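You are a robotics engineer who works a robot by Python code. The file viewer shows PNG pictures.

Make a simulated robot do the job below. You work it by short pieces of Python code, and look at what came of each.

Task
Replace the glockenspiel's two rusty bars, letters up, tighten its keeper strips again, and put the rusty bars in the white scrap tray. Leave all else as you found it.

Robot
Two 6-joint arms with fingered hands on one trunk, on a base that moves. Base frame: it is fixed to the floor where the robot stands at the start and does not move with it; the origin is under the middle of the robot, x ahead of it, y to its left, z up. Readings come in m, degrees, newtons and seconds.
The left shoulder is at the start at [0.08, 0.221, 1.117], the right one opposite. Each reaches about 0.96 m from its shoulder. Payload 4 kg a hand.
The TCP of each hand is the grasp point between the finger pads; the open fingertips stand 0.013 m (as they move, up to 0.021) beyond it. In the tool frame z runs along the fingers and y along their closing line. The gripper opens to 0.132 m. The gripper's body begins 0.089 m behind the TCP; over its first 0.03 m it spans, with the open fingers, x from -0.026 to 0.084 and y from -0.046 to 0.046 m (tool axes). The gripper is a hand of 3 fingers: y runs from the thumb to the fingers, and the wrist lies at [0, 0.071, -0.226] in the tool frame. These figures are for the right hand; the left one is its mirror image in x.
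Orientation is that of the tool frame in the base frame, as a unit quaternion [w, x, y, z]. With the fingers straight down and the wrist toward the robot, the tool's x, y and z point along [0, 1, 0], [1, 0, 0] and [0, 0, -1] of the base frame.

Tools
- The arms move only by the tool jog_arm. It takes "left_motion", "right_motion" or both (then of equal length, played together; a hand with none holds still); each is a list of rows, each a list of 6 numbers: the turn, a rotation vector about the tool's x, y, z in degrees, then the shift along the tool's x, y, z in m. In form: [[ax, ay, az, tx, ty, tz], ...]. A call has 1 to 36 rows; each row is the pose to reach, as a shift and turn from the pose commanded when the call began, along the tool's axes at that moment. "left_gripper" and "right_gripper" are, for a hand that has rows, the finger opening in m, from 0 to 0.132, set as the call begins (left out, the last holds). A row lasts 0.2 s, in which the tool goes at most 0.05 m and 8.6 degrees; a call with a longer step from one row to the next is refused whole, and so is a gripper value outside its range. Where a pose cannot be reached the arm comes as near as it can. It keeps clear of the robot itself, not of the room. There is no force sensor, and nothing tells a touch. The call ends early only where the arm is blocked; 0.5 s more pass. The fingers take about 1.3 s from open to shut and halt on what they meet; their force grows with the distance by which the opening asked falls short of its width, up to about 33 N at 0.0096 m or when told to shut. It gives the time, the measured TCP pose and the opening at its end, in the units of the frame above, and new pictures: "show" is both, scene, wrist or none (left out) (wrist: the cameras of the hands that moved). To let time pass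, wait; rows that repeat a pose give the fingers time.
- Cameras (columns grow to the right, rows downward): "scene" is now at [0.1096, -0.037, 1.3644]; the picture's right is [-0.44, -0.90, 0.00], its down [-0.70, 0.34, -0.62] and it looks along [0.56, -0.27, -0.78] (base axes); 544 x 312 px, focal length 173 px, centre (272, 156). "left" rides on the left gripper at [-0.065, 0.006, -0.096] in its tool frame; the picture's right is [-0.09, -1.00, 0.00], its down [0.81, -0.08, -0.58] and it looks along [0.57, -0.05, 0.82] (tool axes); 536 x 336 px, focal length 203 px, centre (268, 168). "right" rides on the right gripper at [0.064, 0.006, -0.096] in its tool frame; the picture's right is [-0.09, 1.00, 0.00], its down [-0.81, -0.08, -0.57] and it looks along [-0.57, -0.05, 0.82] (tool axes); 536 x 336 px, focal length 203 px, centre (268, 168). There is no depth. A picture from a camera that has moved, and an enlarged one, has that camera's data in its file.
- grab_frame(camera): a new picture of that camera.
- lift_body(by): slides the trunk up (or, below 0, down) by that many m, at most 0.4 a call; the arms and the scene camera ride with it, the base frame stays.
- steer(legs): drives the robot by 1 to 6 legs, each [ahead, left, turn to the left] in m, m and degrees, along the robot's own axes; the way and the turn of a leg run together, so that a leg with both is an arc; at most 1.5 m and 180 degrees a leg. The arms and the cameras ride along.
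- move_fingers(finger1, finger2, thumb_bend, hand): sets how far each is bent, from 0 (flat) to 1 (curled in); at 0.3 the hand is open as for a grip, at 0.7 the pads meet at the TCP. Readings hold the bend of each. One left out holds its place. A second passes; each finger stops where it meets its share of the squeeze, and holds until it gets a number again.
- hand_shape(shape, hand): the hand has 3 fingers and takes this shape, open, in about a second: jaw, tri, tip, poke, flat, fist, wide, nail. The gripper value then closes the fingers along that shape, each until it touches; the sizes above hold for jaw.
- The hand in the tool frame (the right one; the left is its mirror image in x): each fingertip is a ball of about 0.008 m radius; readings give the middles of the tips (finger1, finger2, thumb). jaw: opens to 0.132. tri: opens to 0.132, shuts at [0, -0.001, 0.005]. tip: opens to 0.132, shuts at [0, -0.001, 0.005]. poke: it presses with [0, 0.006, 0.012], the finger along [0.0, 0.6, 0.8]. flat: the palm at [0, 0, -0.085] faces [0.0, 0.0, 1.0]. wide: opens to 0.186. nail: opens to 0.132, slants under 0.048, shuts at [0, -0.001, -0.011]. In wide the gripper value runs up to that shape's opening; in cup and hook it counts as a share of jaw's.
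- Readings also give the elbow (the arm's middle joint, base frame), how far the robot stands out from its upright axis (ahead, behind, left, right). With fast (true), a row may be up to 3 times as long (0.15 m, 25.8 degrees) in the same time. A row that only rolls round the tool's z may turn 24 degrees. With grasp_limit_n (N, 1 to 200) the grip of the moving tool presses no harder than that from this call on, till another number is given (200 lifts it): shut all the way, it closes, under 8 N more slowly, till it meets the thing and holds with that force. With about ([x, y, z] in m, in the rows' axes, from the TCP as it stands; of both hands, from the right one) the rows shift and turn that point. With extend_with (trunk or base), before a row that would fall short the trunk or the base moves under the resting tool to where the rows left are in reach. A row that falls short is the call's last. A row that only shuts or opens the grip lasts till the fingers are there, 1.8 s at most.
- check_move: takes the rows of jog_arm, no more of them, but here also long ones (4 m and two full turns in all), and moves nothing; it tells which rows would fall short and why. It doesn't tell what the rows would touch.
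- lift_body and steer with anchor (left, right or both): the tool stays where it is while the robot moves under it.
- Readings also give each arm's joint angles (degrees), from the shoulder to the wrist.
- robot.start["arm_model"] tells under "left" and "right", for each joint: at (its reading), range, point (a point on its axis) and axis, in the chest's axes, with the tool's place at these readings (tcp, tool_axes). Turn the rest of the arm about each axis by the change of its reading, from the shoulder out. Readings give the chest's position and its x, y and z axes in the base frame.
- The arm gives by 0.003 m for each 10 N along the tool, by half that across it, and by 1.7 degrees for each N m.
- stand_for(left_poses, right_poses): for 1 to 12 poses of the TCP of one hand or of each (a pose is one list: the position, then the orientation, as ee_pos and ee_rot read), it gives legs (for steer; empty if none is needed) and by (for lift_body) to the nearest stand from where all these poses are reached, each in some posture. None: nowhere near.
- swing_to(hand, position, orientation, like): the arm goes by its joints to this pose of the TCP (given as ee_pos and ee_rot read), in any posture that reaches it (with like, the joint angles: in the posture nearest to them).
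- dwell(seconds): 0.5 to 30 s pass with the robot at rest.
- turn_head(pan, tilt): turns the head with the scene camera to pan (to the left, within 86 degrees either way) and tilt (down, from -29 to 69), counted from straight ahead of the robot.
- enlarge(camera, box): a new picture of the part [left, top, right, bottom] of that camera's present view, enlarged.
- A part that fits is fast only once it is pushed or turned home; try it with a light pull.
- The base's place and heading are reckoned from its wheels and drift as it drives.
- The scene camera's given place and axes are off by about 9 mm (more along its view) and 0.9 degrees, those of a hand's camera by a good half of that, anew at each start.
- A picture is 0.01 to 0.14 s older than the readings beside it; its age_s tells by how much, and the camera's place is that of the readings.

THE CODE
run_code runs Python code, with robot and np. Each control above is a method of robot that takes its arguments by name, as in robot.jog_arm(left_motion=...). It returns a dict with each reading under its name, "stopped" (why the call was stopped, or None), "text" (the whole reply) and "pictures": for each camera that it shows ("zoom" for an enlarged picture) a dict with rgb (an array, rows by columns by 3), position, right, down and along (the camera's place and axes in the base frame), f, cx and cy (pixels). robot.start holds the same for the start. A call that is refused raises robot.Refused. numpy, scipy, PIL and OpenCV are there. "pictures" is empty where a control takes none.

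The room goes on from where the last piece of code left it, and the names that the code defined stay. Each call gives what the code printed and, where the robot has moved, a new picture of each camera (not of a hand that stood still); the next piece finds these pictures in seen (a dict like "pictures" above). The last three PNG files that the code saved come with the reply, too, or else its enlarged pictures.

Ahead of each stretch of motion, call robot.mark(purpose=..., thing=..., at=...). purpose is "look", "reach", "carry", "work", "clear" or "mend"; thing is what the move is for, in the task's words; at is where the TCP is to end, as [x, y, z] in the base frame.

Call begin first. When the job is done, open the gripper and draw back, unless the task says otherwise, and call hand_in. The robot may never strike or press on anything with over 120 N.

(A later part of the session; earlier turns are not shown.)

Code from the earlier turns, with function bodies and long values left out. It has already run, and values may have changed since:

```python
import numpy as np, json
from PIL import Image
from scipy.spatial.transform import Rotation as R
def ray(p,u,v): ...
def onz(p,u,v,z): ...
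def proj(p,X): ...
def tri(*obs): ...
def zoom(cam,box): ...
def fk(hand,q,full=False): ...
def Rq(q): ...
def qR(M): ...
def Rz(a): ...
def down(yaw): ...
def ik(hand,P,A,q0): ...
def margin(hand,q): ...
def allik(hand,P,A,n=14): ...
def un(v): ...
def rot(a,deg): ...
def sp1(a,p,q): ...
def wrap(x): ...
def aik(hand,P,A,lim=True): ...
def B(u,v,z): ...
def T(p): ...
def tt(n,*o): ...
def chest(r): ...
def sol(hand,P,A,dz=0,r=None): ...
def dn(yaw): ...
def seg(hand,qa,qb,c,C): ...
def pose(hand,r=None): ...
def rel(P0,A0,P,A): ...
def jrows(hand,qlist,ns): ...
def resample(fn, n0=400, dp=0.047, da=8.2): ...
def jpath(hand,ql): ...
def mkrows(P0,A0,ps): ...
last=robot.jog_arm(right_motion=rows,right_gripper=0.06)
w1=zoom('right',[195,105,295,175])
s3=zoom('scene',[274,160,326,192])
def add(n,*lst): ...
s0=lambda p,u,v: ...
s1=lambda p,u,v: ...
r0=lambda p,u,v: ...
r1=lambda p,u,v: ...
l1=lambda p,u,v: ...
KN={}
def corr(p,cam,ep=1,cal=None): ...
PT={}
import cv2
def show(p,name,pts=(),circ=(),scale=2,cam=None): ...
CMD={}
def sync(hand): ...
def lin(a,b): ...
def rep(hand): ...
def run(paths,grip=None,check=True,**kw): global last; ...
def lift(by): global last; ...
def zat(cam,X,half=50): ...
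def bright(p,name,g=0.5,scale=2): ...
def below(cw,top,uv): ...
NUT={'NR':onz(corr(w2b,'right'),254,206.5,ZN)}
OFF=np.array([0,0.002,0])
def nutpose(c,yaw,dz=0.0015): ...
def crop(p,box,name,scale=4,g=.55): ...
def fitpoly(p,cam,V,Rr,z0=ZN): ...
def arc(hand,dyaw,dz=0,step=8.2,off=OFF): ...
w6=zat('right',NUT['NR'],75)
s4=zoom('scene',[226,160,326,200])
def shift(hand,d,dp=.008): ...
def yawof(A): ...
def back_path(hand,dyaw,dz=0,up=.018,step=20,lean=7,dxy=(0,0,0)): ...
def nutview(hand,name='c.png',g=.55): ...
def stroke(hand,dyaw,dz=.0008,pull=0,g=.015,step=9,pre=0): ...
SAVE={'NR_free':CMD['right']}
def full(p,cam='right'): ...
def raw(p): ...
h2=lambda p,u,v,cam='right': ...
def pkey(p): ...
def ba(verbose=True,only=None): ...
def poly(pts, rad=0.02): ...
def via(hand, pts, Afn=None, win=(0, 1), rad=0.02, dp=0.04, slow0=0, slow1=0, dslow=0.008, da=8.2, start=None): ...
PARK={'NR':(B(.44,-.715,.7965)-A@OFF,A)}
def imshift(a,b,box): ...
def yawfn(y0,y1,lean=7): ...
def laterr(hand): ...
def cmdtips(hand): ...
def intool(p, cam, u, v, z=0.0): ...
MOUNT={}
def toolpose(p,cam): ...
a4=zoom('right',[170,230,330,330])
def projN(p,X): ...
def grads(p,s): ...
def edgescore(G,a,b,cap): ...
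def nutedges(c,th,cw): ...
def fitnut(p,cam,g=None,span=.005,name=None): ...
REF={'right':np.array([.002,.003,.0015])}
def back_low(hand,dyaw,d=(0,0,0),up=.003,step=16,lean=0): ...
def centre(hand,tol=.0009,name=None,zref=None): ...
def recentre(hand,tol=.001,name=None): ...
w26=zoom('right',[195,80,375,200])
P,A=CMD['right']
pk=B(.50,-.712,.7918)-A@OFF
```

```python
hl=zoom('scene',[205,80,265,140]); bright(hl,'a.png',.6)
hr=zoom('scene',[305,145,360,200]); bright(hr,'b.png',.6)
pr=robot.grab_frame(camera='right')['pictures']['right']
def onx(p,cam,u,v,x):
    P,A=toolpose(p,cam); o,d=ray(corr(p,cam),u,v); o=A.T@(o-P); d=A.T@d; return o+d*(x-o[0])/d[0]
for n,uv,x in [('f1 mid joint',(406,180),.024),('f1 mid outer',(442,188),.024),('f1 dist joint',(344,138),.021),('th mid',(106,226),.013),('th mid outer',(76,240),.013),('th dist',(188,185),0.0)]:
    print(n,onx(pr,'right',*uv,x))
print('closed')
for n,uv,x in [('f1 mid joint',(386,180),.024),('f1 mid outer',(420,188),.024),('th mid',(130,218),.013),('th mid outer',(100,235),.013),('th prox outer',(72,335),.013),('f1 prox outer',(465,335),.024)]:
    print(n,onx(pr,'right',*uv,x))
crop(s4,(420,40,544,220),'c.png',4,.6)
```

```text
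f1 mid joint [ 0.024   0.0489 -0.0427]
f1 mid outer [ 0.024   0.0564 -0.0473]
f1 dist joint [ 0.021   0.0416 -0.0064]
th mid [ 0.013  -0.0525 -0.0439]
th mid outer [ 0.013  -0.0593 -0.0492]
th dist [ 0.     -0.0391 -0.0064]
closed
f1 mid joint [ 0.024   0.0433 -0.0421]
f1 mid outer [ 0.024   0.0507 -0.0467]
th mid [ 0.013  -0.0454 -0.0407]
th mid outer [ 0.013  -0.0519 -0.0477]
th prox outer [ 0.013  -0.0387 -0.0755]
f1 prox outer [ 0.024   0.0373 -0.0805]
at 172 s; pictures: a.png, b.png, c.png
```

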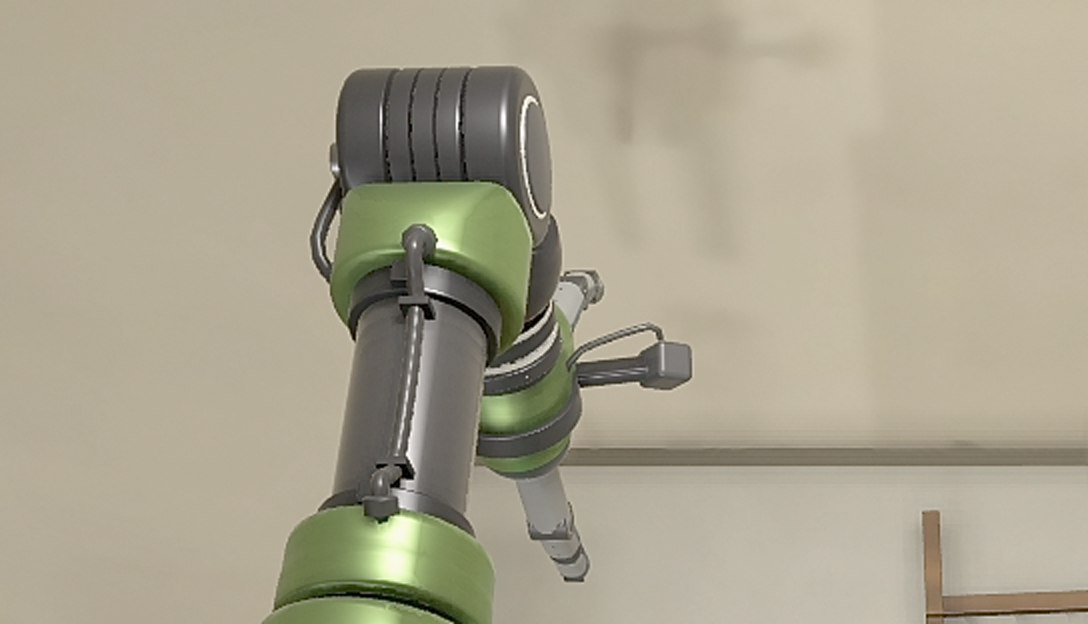

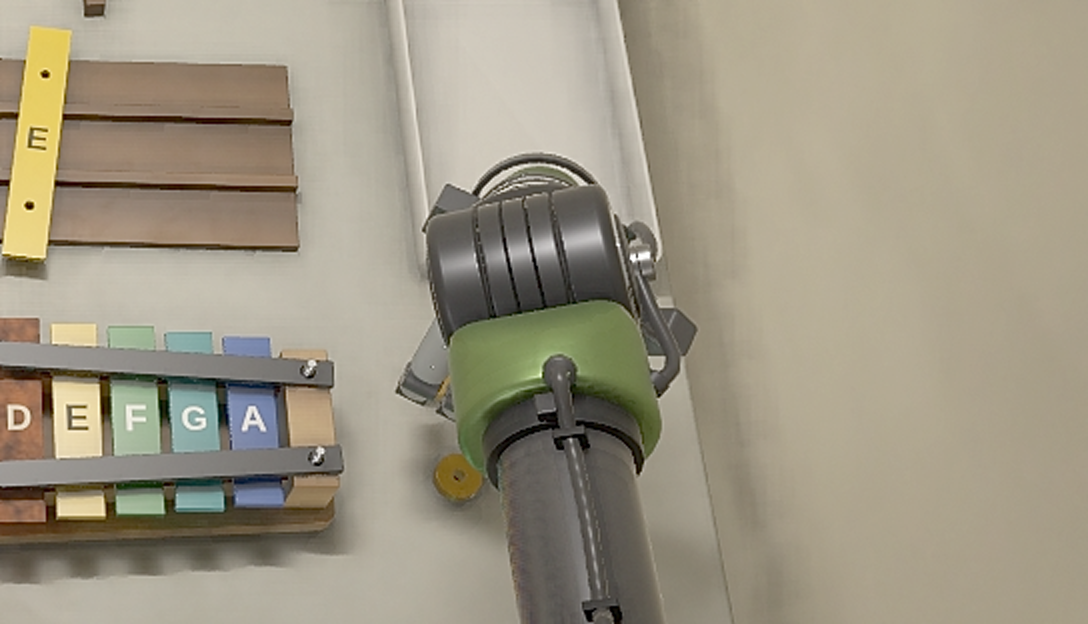

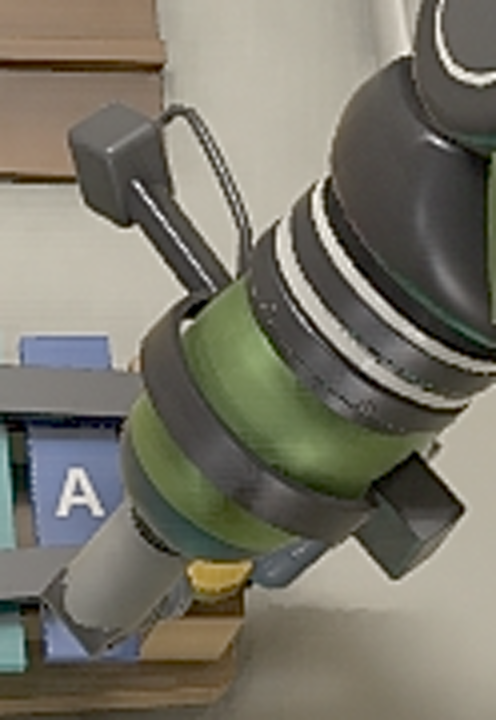

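```python
def intoolcam(p,cam,PA):
    c=corr(p,cam); P,A=PA; return dict(c,position=A.T@(c['position']-P),right=A.T@c['right'],down=A.T@c['down'],along=A.T@c['along'])
c3=intoolcam(s3,'scene',toolpose(w1,'right')); c4=intoolcam(s4,'scene',toolpose(w6,'right')); ch=intoolcam(hr,'scene',toolpose(pr,'right'))
print('box centre',tri((c3,487,75),(c4,522,169)))
print('camera centre',tri((c4,449,81),(ch,338,168)))
def overlay(p,c,pts,name,box,scale=4):
    im=(255*(p['rgb'][box[1]:box[3],box[0]:box[2]]/255.)**.6).astype(np.uint8); im=cv2.resize(im,None,fx=scale,fy=scale,interpolation=cv2.INTER_CUBIC)
    for q in projN(c,np.array(pts)): cv2.circle(im,(int((q[0]+.5-box[0])*scale),int((q[1]+.5-box[1])*scale)),1,(255,0,255),-1)
    Image.fromarray(im).save(name)
an=np.linspace(0,2*np.pi,60)
ring=lambda c,r,ax:[np.array(c)+r*(np.cos(a)*np.array([1,0,0])+np.sin(a)*np.cross(ax,[1,0,0])) for a in an]
ax7=np.array([0,-.643,.766])
pts=ring([0,0,-.115],.034,[0,0,1])+ring(np.array([0,.071,-.226])+ax7*.07,.034,ax7)+[np.array([0,0,-z]) for z in np.arange(0,.15,.01)]+[np.array([-x,0,-.12]) for x in np.arange(0,.061,.01)]
overlay(s4,c4,pts,'a.png',(420,40,544,220),5); overlay(s3,c3,pts,'b.png',(430,0,544,260),3)
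```

```text
box centre (array([-0.0348,  0.0014, -0.12  ]), [array([-2.,  0.]), array([-0.3, -1. ])])
camera centre (array([ 0.0772,  0.0077, -0.1139]), [array([-2. , -2.4]), array([-3.4, -1.1])])
at 172 s; pictures: a.png, b.png
```

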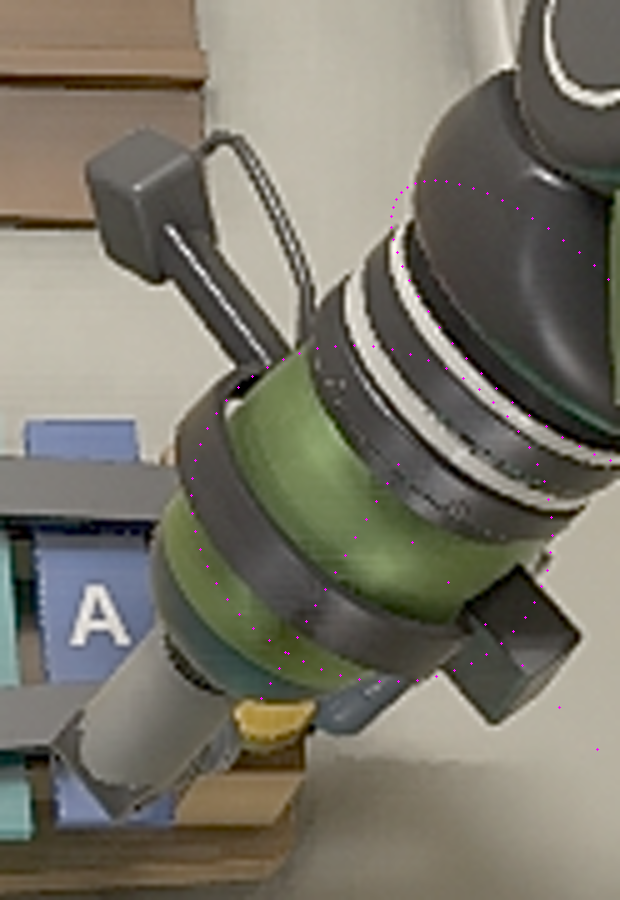

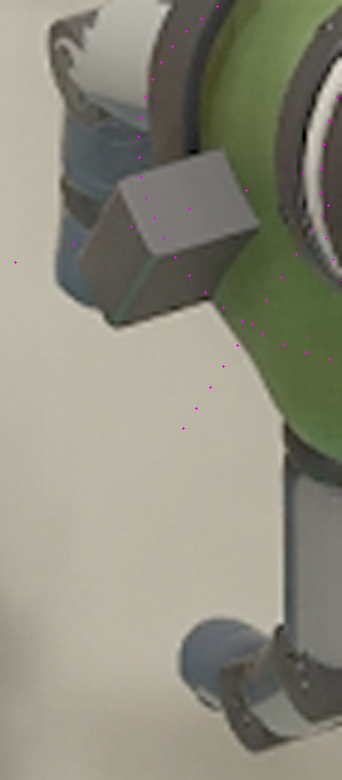

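```python
def handsph(hand,g):
    S=[((0,0,-.12),.036),((0,.018,-.1),.028),((0,-.018,-.1),.028),((-.035,0,-.112),.013),((-.035,0,-.128),.013),((.072,.006,-.108),.018),((.05,.003,-.115),.01),((.07,.02,-.13),.008),((0,.071,-.226),.062)]
    S+=[((0,.071*t,-.141-.085*t),.037) for t in(0,.2,.4,.6)]
    ky=.0433+(g-.017)*.3
    for x,sg in((.012,1),(-.012,1),(0,-1)):
        a=np.array([x,sg*(g/2+.007),.005]);k=np.array([x,sg*(ky+.002*(sg<0)),-.043]);b=np.array([x,sg*.025,-.09]); m=(a*.75+k*.25)+[0,sg*.006,0]
        S+=[(a,.009),(m,.01),((m+k)/2,.011),(k,.0135),((2*k+b)/3,.012),((k+2*b)/3,.012)]
    C_=np.array([s[0] for s in S],float); r_=np.array([s[1] for s in S])
    if hand=='left': C_[:,0]*=-1
    return C_,r_
def malsph():
    C_=[];r_=[]
    for m in('mal1','mal2'):
        C_.append(PT[m]); r_.append(.0115)
        for z in np.arange(.83,.985,.005): C_.append(np.r_[PT[m][:2],z]); r_.append(.003)
    return np.array(C_),np.array(r_)
def clear(hand,ps,g):
    H,hr_=handsph(hand,g); M,mr=malsph()
    return np.array([(np.linalg.norm((P+H@A.T)[:,None]-M[None],axis=2)-hr_[:,None]-mr[None]).min() for P,A in ps])
LEAN=R.from_rotvec(np.radians([-3,2.5,0])).as_matrix()
def lpose(c,yaw,dz=0.0):
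    A=dn(yaw)@LEAN; return c+[0,0,dz]-A@OFF,A
for n in('FL','NL'):
    ys=range(-130,131,10)
    print(n,[(y,int(clear('left',[lpose(PT[n],y)],.032)[0]*1000),'#' if sol('left',*lpose(PT[n],y,.005)) else '.') for y in ys])
sync('left')
tp,tA=lpose(PT['FL'],-50,.036)
ps=via('left',[B(.60,-.235,.95),B(.53,-.21,.91),tp],tA,win=(0,.75),rad=.05,slow1=.005,dslow=.015)
print(len(ps),(clear('left',ps,.034)*1000).round(),(clear('left',ps[:5],.13)*1000).round())
print(robot.check_move(left_motion=mkrows(*CMD['left'],ps))['text'])
```

```text
FL [(-130, 5, '#'), (-120, 4, '#'), (-110, 4, '#'), (-100, 4, '#'), (-90, 1, '#'), (-80, -5, '#'), (-70, -5, '#'), (-60, 2, '#'), (-50, 10, '#'), (-40, 12, '#'), (-30, 14, '#'), (-20, 11, '#'), (-10, 9, '#'), (0, 8, '#'), (10, 9, '#'), (20, 12, '#'), (30, 15, '#'), (40, 20, '#'), (50, 23, '#'), (60, 19, '#'), (70, 12, '#'), (80, 6, '#'), (90, 2, '#'), (100, 3, '#'), (110, 5, '#'), (120, 2, '#'), (130, 2, '#')]
NL [(-130, 3, '#'), (-120, 0, '#'), (-110, -6, '#'), (-100, -5, '#'), (-90, 2, '#'), (-80, 9, '#'), (-70, 11, '#'), (-60, 13, '#'), (-50, 11, '#'), (-40, 8, '#'), (-30, 8, '#'), (-20, 9, '#'), (-10, 11, '#'), (0, 15, '#'), (10, 20, '#'), (20, 22, '#'), (30, 18, '#'), (40, 11, '#'), (50, 5, '#'), (60, 1, '#'), (70, 2, '#'), (80, 4, '#'), (90, 1, '#'), (100, 1, '#'), (110, 6, '#'), (120, 3, '#'), (130, 1, '#')]
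10 [162. 138. 116.  95.  77.  59.  42.  26.  12.   5.] [134. 110.  87.  66.  48.]
every row is in reach
left fingertips at the last pose, as now bent (base frame): [[0.589, -0.164, 0.892], [0.604, -0.146, 0.893], [0.483, -0.059, 0.886]]
at 172 s; pictures: scene
```

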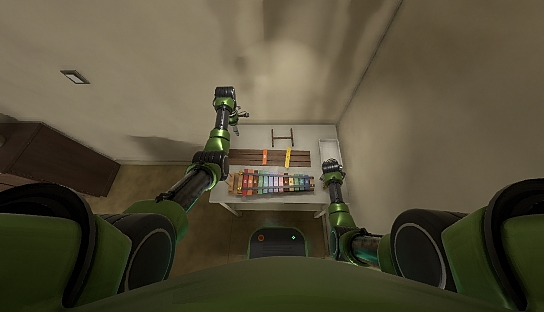

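```python
tp,tA=lpose(PT['FL']+B(0.005,-.025,0),-45,.04)
ps=via('left',[B(.60,-.24,.96),tp],tA,win=(0,.85),rad=.06,slow1=.005,dslow=.02)
print((clear('left',ps,.034)*1000).round())
robot.mark(purpose='reach',thing='keeper strip thumb nut (far left)',at=PT['FL'].tolist())
run({'left':ps},{'left':.032})
L1=robot.grab_frame(camera='left')['pictures']['left']; print(last['left_fingertips'])
l1a=zat('left',PT['FL'],60); bright(l1a,'a.png',.6)
l1b=zoom('left',[170,110,390,215]); bright(l1b,'b.png',.6)
l1c=zoom('left',[300,0,536,200]); bright(l1c,'c.png',.6)
```

```text
[157. 128. 102.  79.  59.  43.  36.  32.]
left T [ 0.5164 -0.2245  0.8987] yaw -45.0 err mm [-1.9  0.1  0.9] deg [0.1 0.  0.1] grip 0.032 q [-9.2, 13.4, 0.0, 65.7, -23.5, -107.9, -36.2] 
[[-0.0118, 0.0236, 0.005], [0.012, 0.024, 0.0048], [0.0002, -0.0252, 0.0033]]
at 175 s; pictures: scene, left, a.png, b.png, c.png
```

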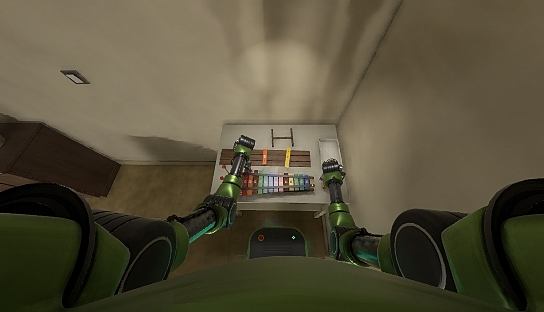

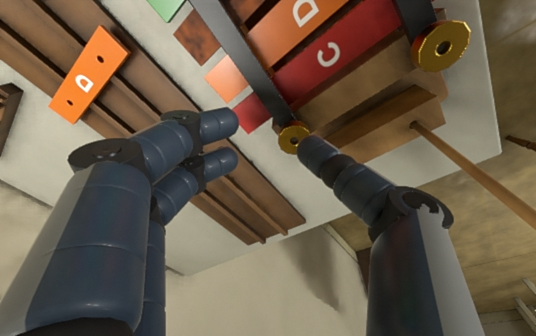

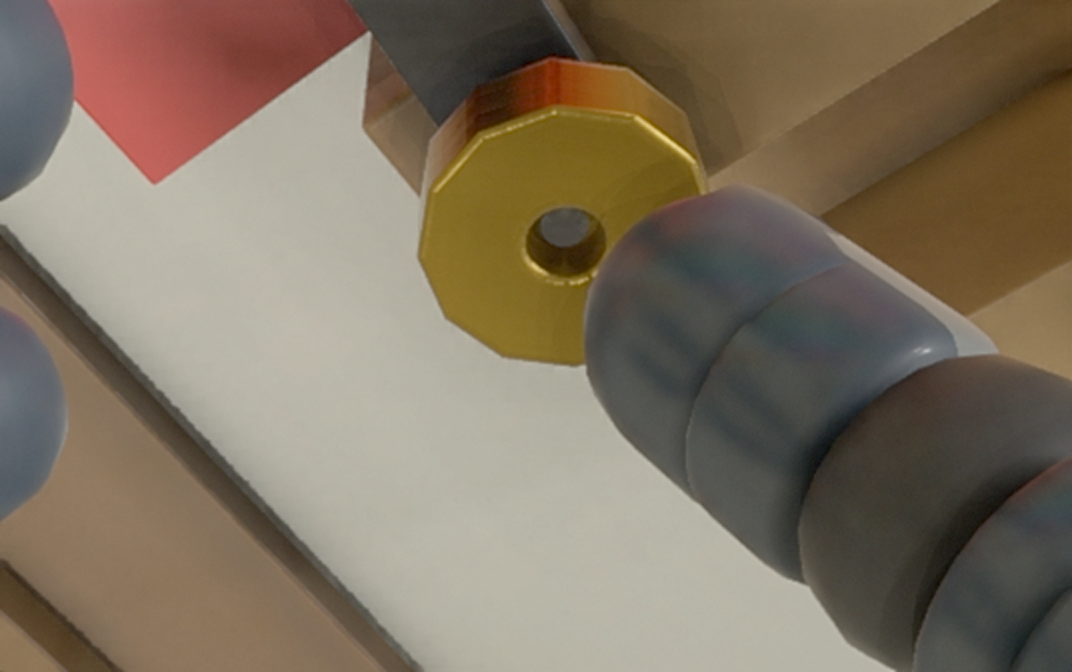

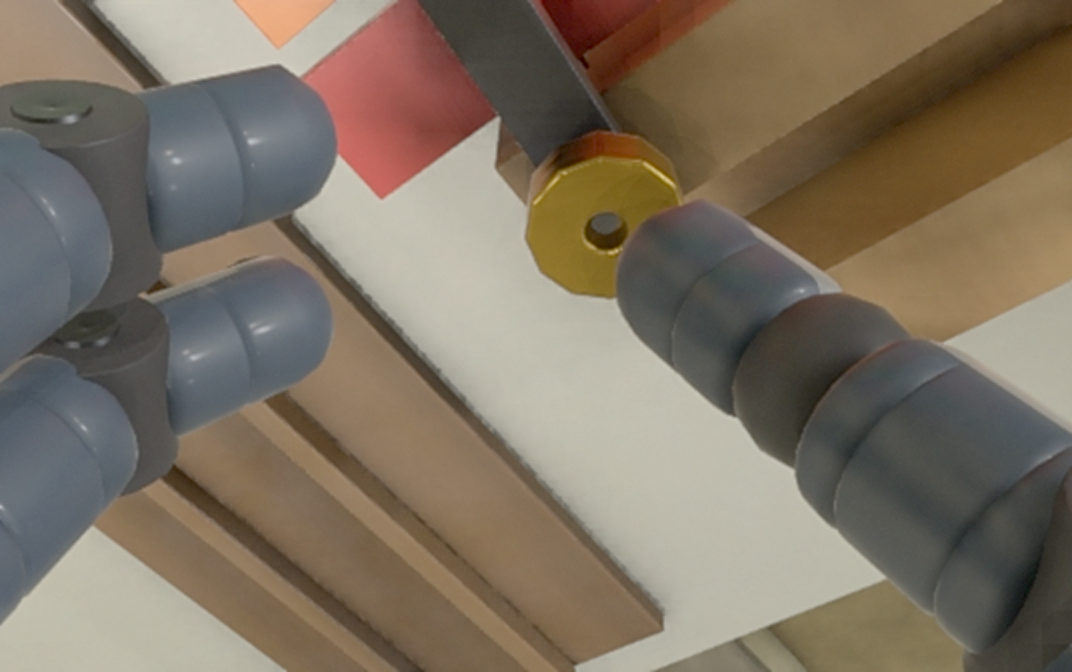

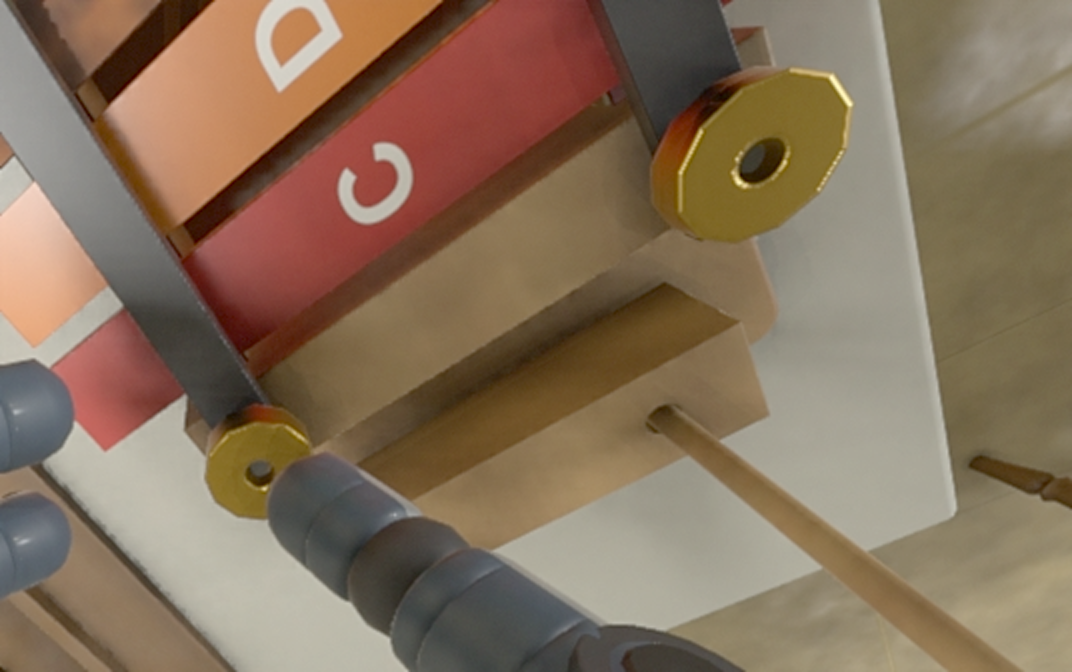

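```python
hl_=lambda p,u,v:h2(p,u,v,'left')
add('FL',hl_(l1a,566,244)); add('NL',hl_(l1c,761,162)); add('C',hl_(l1c,375,183))
l1d=zoom('left',[0,10,160,135]); bright(l1d,'a.png',.7)
Pl,Al=toolpose(l1b,'left')
for n,t,uv in [('lf1',(-.012,.0235,.005),(262,143)),('lf2',(.012,.0235,.005),(264,325)),('lth',(0,-.025,.0035),(697,278))]:
    KN[n]=Pl+Al@np.array(t); add(n,hl_(l1b,*uv)); print(n,proj(corr(l1b,'left'),KN[n])*2)
s7=zoom('scene',[205,160,257,195]); bright(s7,'b.png',.7)
print([proj(corr(s7,'scene'),PT[n])*2 for n in('mal1','mal2','NL','FL')],[proj(corr(l1d,'left'),PT[n])*2 for n in('nDn','nDf')])
```

```text
lf1 [267.9559 219.6849]
lf2 [273.5606 389.1521]
lth [671.086  347.0509]
[array([424.8585, 119.5185]), array([395.0708, 318.2728]), array([689.231 , 502.9543]), array([714.6877, 225.0842])] [array([557.4306, 333.3764]), array([403.5743, 551.1848])]
at 175 s; pictures: a.png, b.png
```

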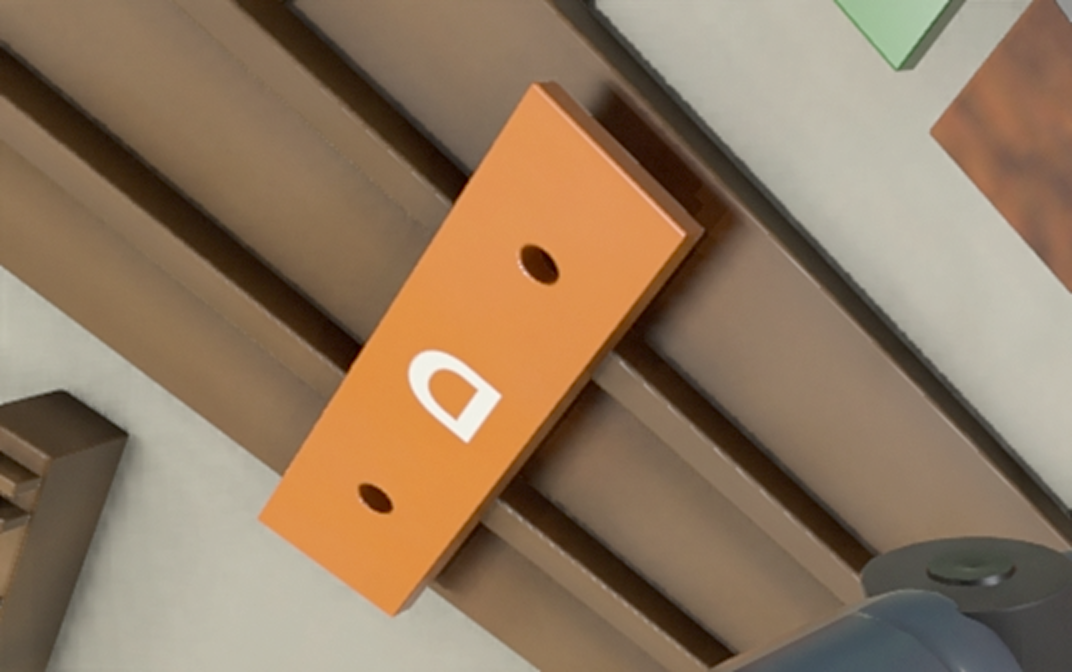

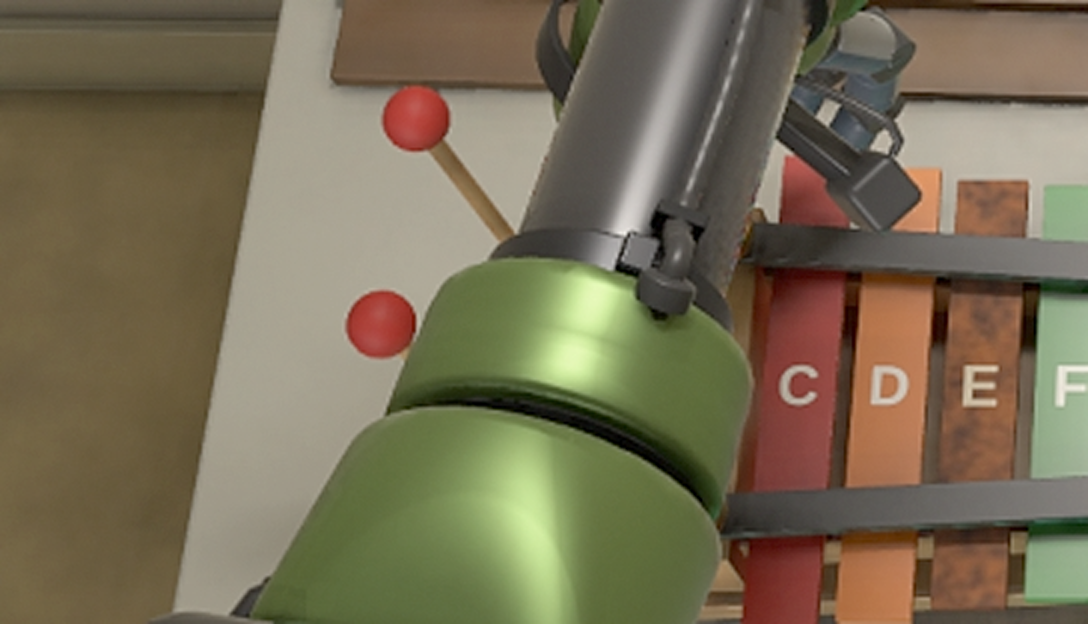

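```python
add('nDn',hl_(l1d,538,264),h2(a4,888,499)); add('nDf',hl_(l1d,375,498),h2(a4,665,560))
add('nEn',h2(a4,586,193)); add('nEf',h2(a4,217,300))
add('mal1',h2(s7,416,119,'scene')); add('mal2',h2(s7,381,324,'scene'))
add('C',h2(s7,798,386,'scene')); add('E',h2(s7,979,387,'scene'))
ba(only=['mal1','mal2','FL','NL','C','E','nDn','nDf','nEn','nEf'])
REF['left']=np.array([-.001,.0025,.002])
for n,p in(('FL',l1a),('NL',l1c)):
    Pl,Al=toolpose(p,'left'); o=fitnut(p,'left',g=Al.T@(PT[n]-Pl),span=.003,name=n+'.png'); print(n,T(o[1]),o[2:])
cw=corr(l1c,'left')
for z in(.82,.825,.83): print('stick foot',z,T(onz(cw,665/2,420/2,z)))
o,d=ray(cw,985/2,672/2)
for z in(.86,.88,.9,.92): print(z,T(o+d*(z-o[2])/d[2]))
```

```text
rms 0.5820463527104293 {'scene': array([-0.0116, -0.0174,  0.0136, -0.0108, -0.0056, -0.015 ]), 'right': array([ 0.0097,  0.0051, -0.002 ,  0.0027, -0.0019,  0.0021]), 'left': array([-0.0028, -0.0012, -0.0021, -0.0009,  0.0072,  0.0079]), 'odo': array([ 0.0058,  0.0015, -0.008 ])}
C [ 0.466  -0.2282  0.8322] [0.0009 0.0011 0.0015]
E [ 0.4656 -0.2896  0.832 ] [0.0009 0.001  0.0013]
FL [ 0.5152 -0.1998  0.8566] [0.0009 0.0012 0.0015]
NL [ 0.418  -0.1981  0.8566] [0.001  0.0011 0.0014]
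mal1 [ 0.4963 -0.1375  0.9917] [0.0022 0.0016 0.0032]
mal2 [ 0.4308 -0.1363  0.9961] [0.0019 0.0016 0.0032]
nDf [ 0.6818 -0.3439  0.8018] [0.0012 0.001  0.0013]
nDn [ 0.617  -0.341   0.8016] [0.001  0.001  0.0012]
nEf [ 0.6843 -0.5033  0.8022] [0.0011 0.0011 0.0012]
nEn [ 0.5987 -0.4899  0.8021] [0.0008 0.0009 0.0011]
  out stripNRc right (362.75, 171.25) [ 0.3691 -2.535 ]
  out stripNRd right (263.25, 91.75) [-0.4574 -2.2907]
  out lf1 left (130.75, 71.25) [-0.0458 -2.5165]
FL [ 0.5152 -0.1997  0.856 ] (np.float64(9.706512780185632), np.float64(0.7869159987301632))
NL [ 0.4168 -0.1963  0.853 ] (np.float64(8.52103999410614), np.float64(0.9120932155977264))
stick foot 0.82 [ 0.4349 -0.1315  0.82  ]
stick foot 0.825 [ 0.4361 -0.1355  0.825 ]
stick foot 0.83 [ 0.4373 -0.1394  0.83  ]
0.86 [ 0.4056 -0.047   0.86  ]
0.88 [ 0.4164 -0.081   0.88  ]
0.9 [ 0.4272 -0.1149  0.9   ]
0.92 [ 0.4381 -0.1489  0.92  ]
at 175 s; pictures: FL.png, NL.png
```

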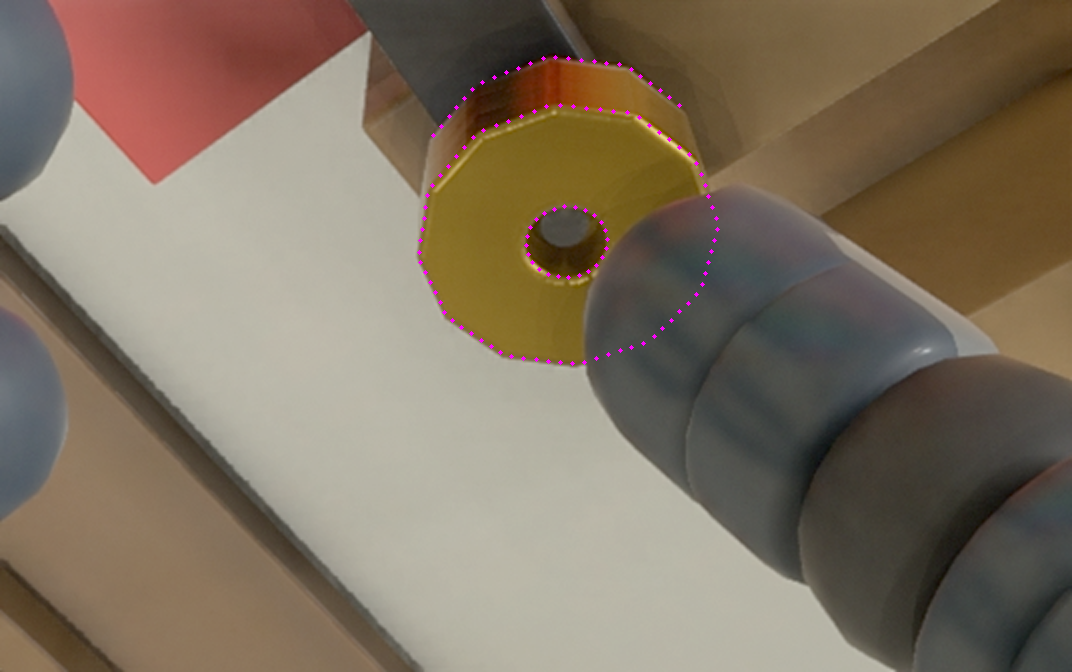

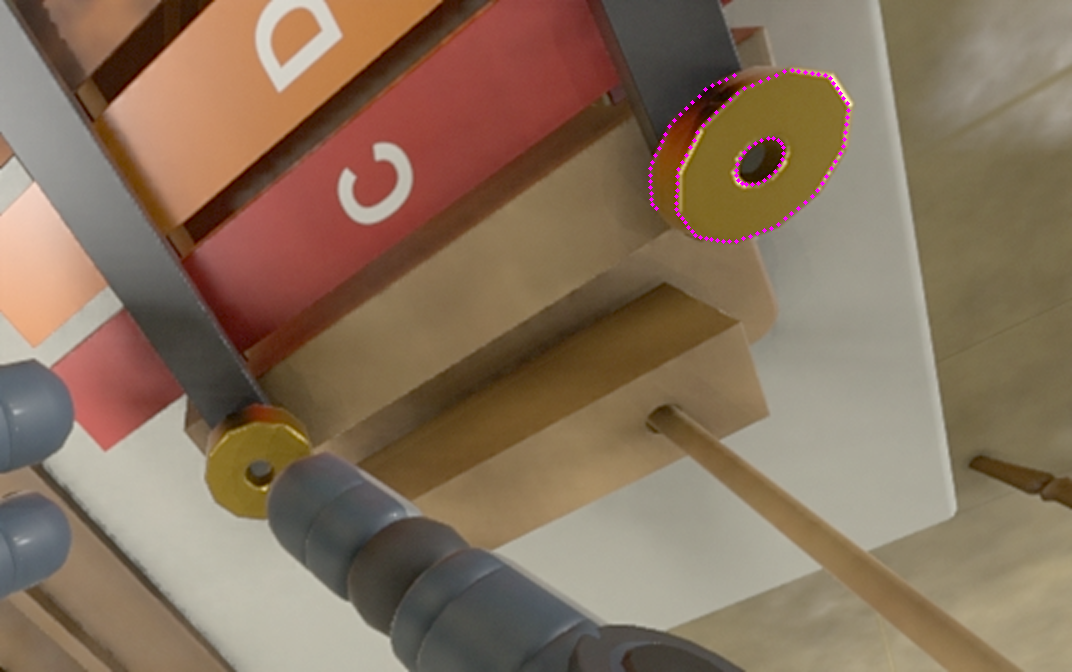

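```python
NUT['FL']=PT['FL']+B(.0012,0,0)
tp,tA=lpose(NUT['FL'],-45,.0002)
ps=via('left',[tp+[0,0,.022],tp],rad=.008,dp=.015,slow1=.012,dslow=.007)
print((clear('left',ps,.032)*1000).round())
run({'left':ps})
def nutview(hand,name='c.png',g=.55):
    box=[217,132,313,192] if hand=='right' else [218,115,322,180]
    p=zoom(hand,box); bright(p,name,g); return p
e,sc,X=centre('left',name='a.png')
s7=zoom('scene',[205,160,257,195]); bright(s7,'b.png',.7)
```

```text
[23. 13. 13. 13. 12.]
left T [ 0.5144 -0.1979  0.8571] yaw -45.1 err mm [-0.5  0.4  0.4] deg [ 0.  -0.  -0.1] grip 0.032 q [-6.1, 15.4, 0.0, 55.6, -24.2, -99.2, -35.6] 
  nut in tool [-0.0004  0.0005  0.0005] T [ 0.5159 -0.1996  0.8562] th 8.0 score 0.94
at 176 s; pictures: scene, left, v.png, a.png, b.png
```

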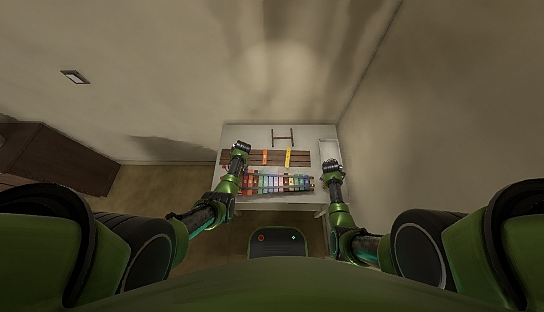

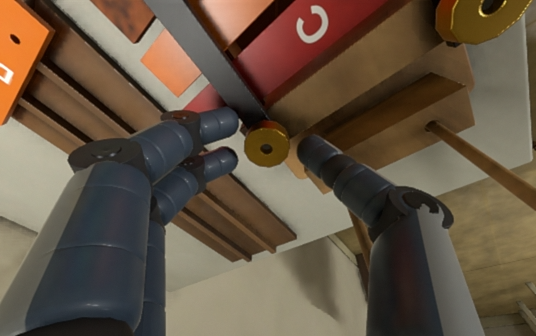

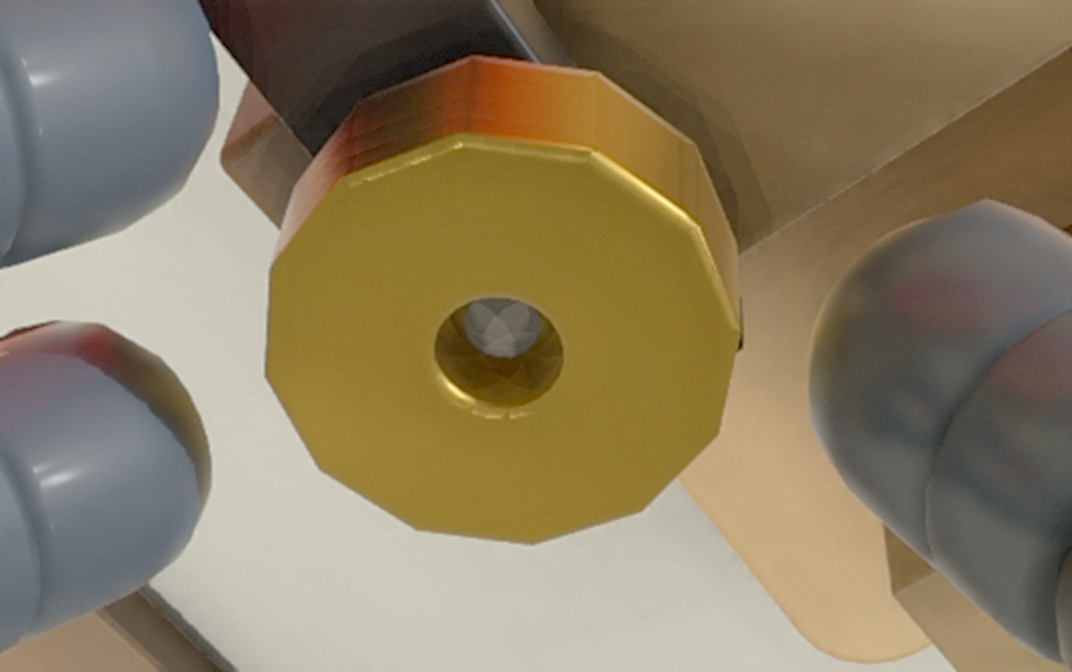

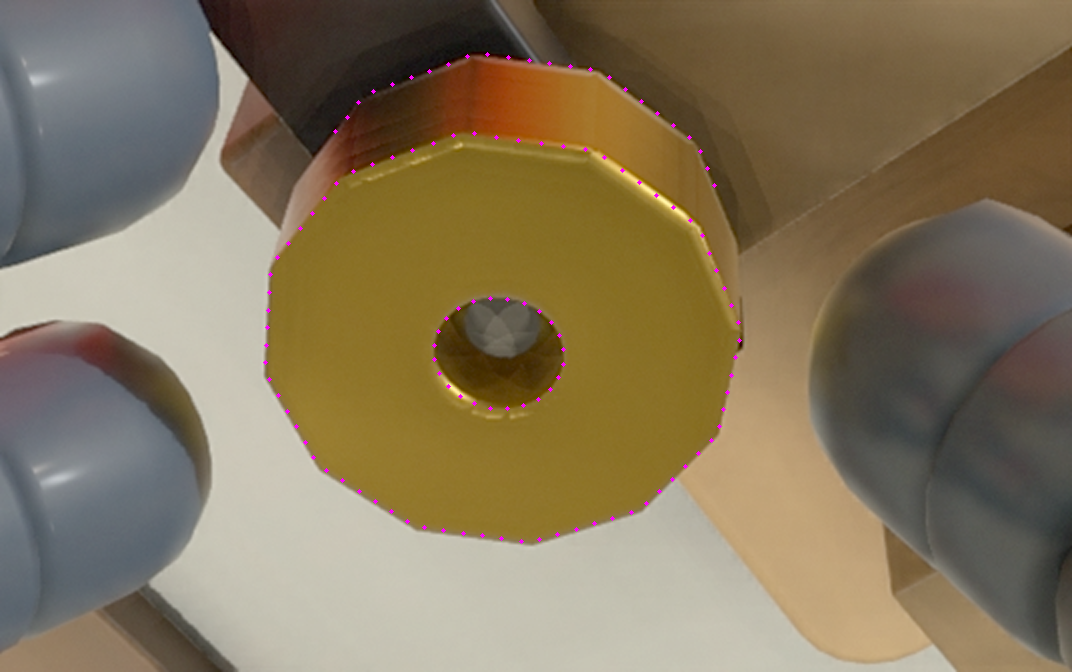

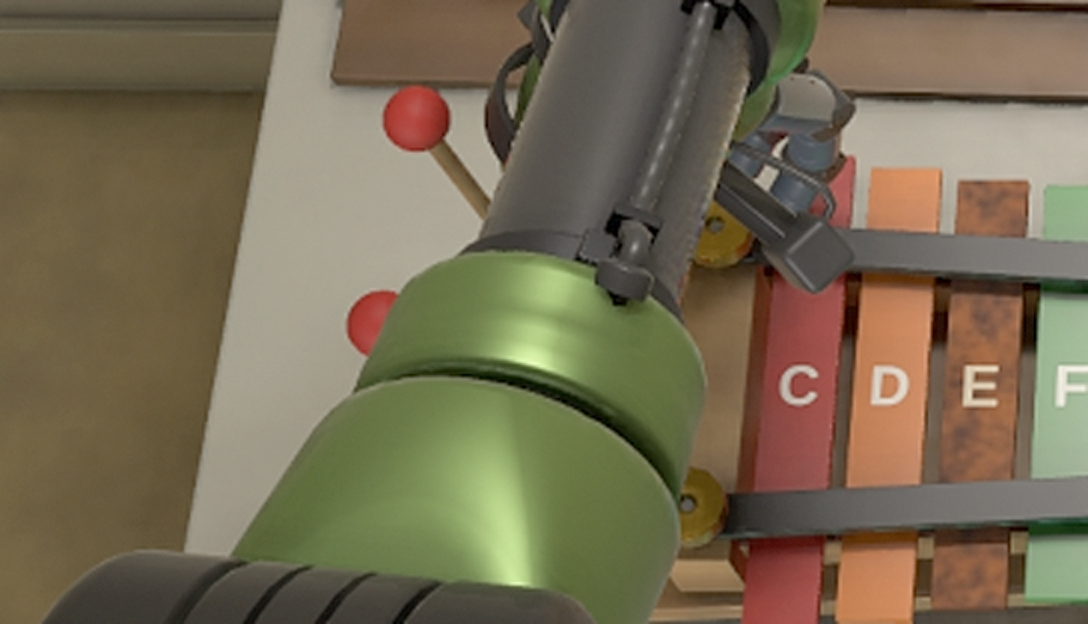

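```python
for h,t in(('right',[.064,.006,-.096]),('left',[-.065,.006,-.096])):
    d=np.array(t)-MOUNT[h][0]; print(h,d); MOUNT[h]=(np.array(t),MOUNT[h][1])
    if h=='right': REF[h]=REF[h]+d
REF['left']=np.array([0,.002,.0003]); print(REF)
robot.mark(purpose='work',thing='keeper strip thumb nut (far left): unscrew',at=CMD['left'][0].tolist())
recentre('left')
print(clear('left',arc('left',115),.018).min())
stroke('left',115,dz=.0003,g=.0145,step=8.3)
a1=nutview('left','a.png'); s8=zoom('scene',[205,160,257,195]); bright(s8,'b.png',.7)
```

```text
right [-0.0015 -0.0014 -0.0013]
left [ 0.0002  0.0014 -0.0002]
{'right': array([ 0.0005,  0.0016, -0.0003]), 'left': array([0.    , 0.002 , 0.0003])}
  nut in tool [-0.0002  0.0019  0.0003] T [ 0.5159 -0.1996  0.8562] th 8.0 score 0.93
0.010807890076082603
left T [ 0.5079 -0.2012  0.8565] yaw 69.4 err mm [-7.8  0.4 -0.5] deg [-0.2  0.8 -0.5] grip 0.0185 q [6.4, 14.6, 0.0, 56.4, 31.2, -92.1, 59.5] 
[[-0.0125, 0.019, 0.0045], [0.0115, 0.009, 0.003], [0.0001, -0.015, 0.0018]]
at 181 s; pictures: scene, left, v.png, a.png, b.png
```

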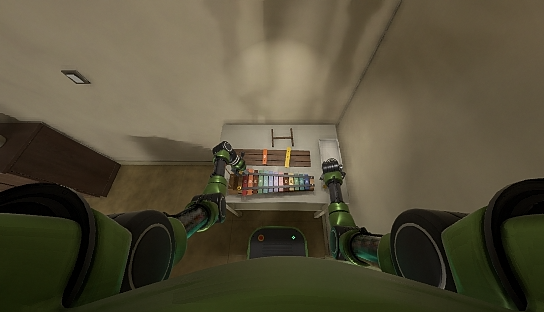

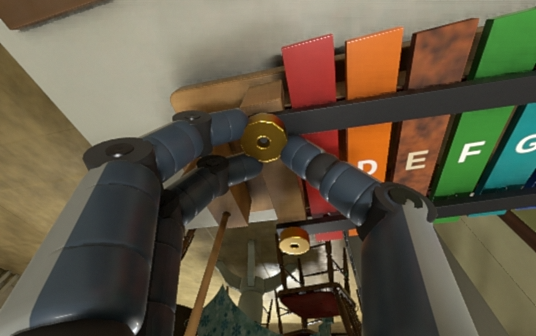

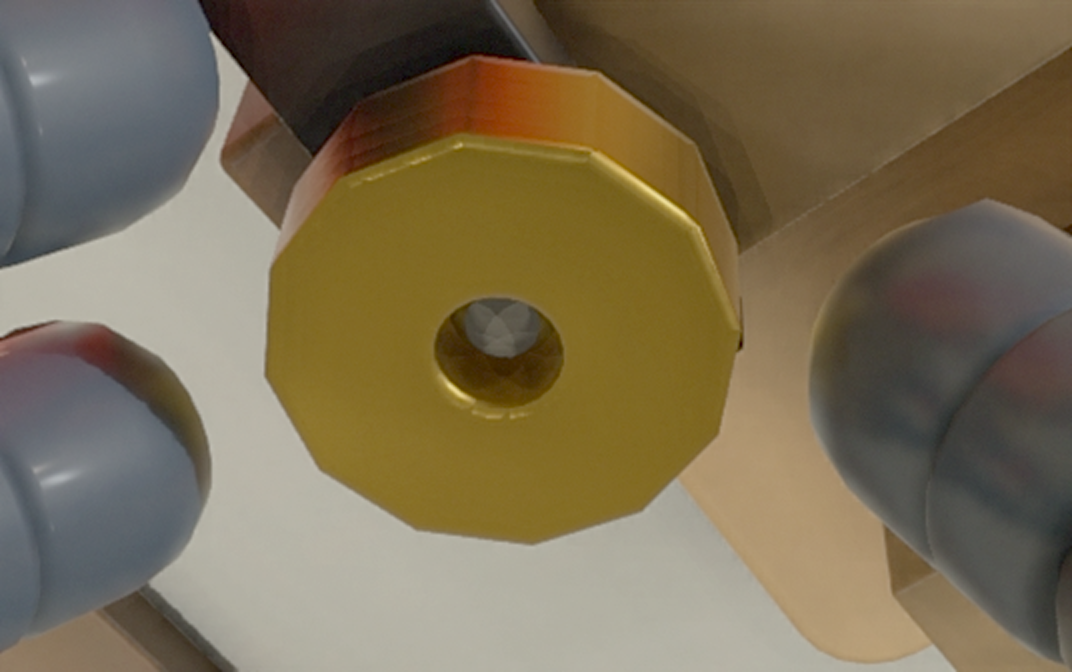

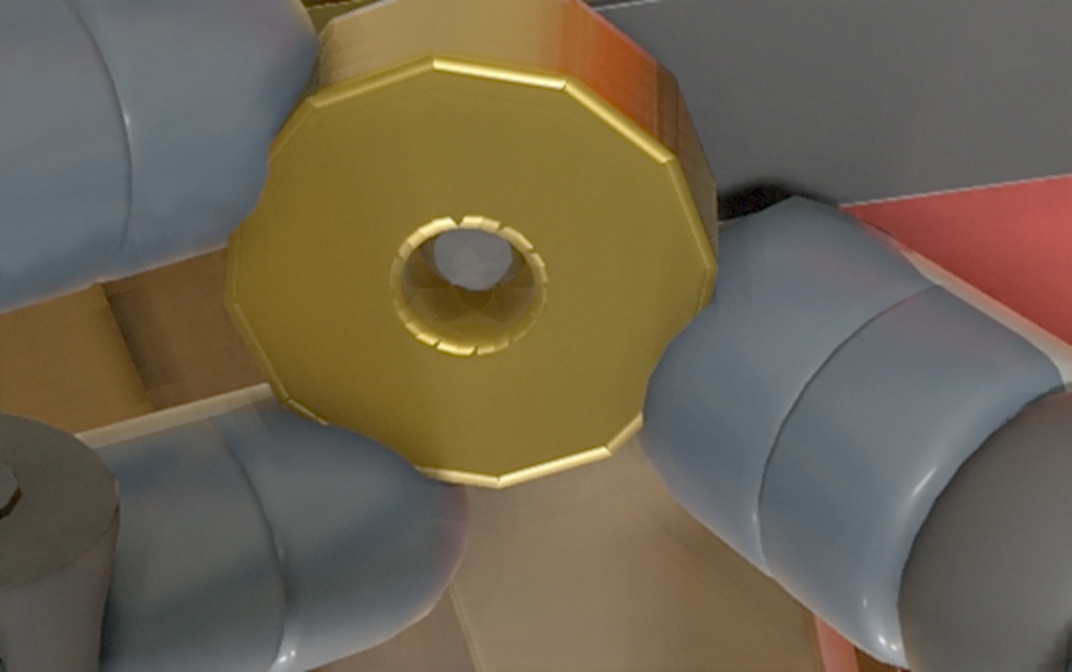

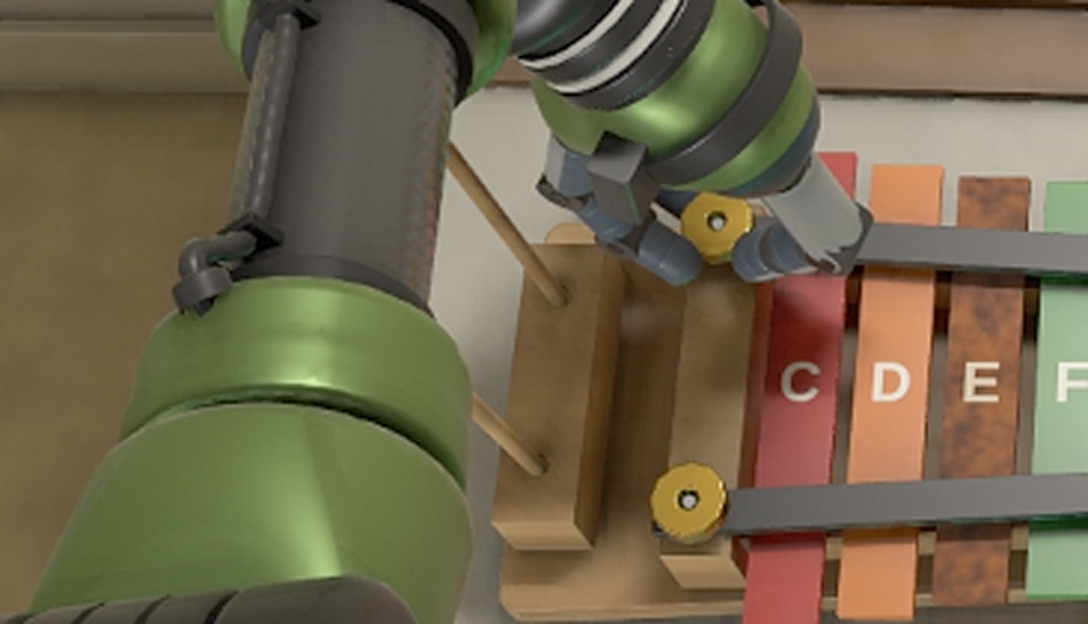

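```python
print(fitnut(a1,'left',span=.007), last['left_bend'])
robot.mark(purpose='mend',thing='keeper strip thumb nut (far left): grip anew',at=CMD['left'][0].tolist())
run({'left':[CMD['left']]+back_low('left',-115,up=.002)},{'left':.032})
e,sc,X=centre('left',name='a.png')
s8=zoom('scene',[205,160,257,195]); bright(s8,'b.png',.7)
```

```text
(array([-0.0037,  0.0039,  0.0009]), array([ 0.5399, -0.1062,  0.8569]), np.float64(1.9867483547810163), np.float64(0.6503700400703188)) [0.64, 0.7, 0.65]
left T [ 0.5143 -0.2003  0.8581] yaw -45.4 err mm [-0.6 -1.9  1.1] deg [ 0.2  0.  -0.3] grip 0.0323 q [-6.1, 15.5, 0.0, 55.5, -24.3, -99.4, -35.8] 
  nut in tool [-0.0004  0.0015  0.0009] T [ 0.5154 -0.1998  0.8578] th 2.1 score 0.94
at 184 s; pictures: scene, left, v.png, a.png, b.png
```

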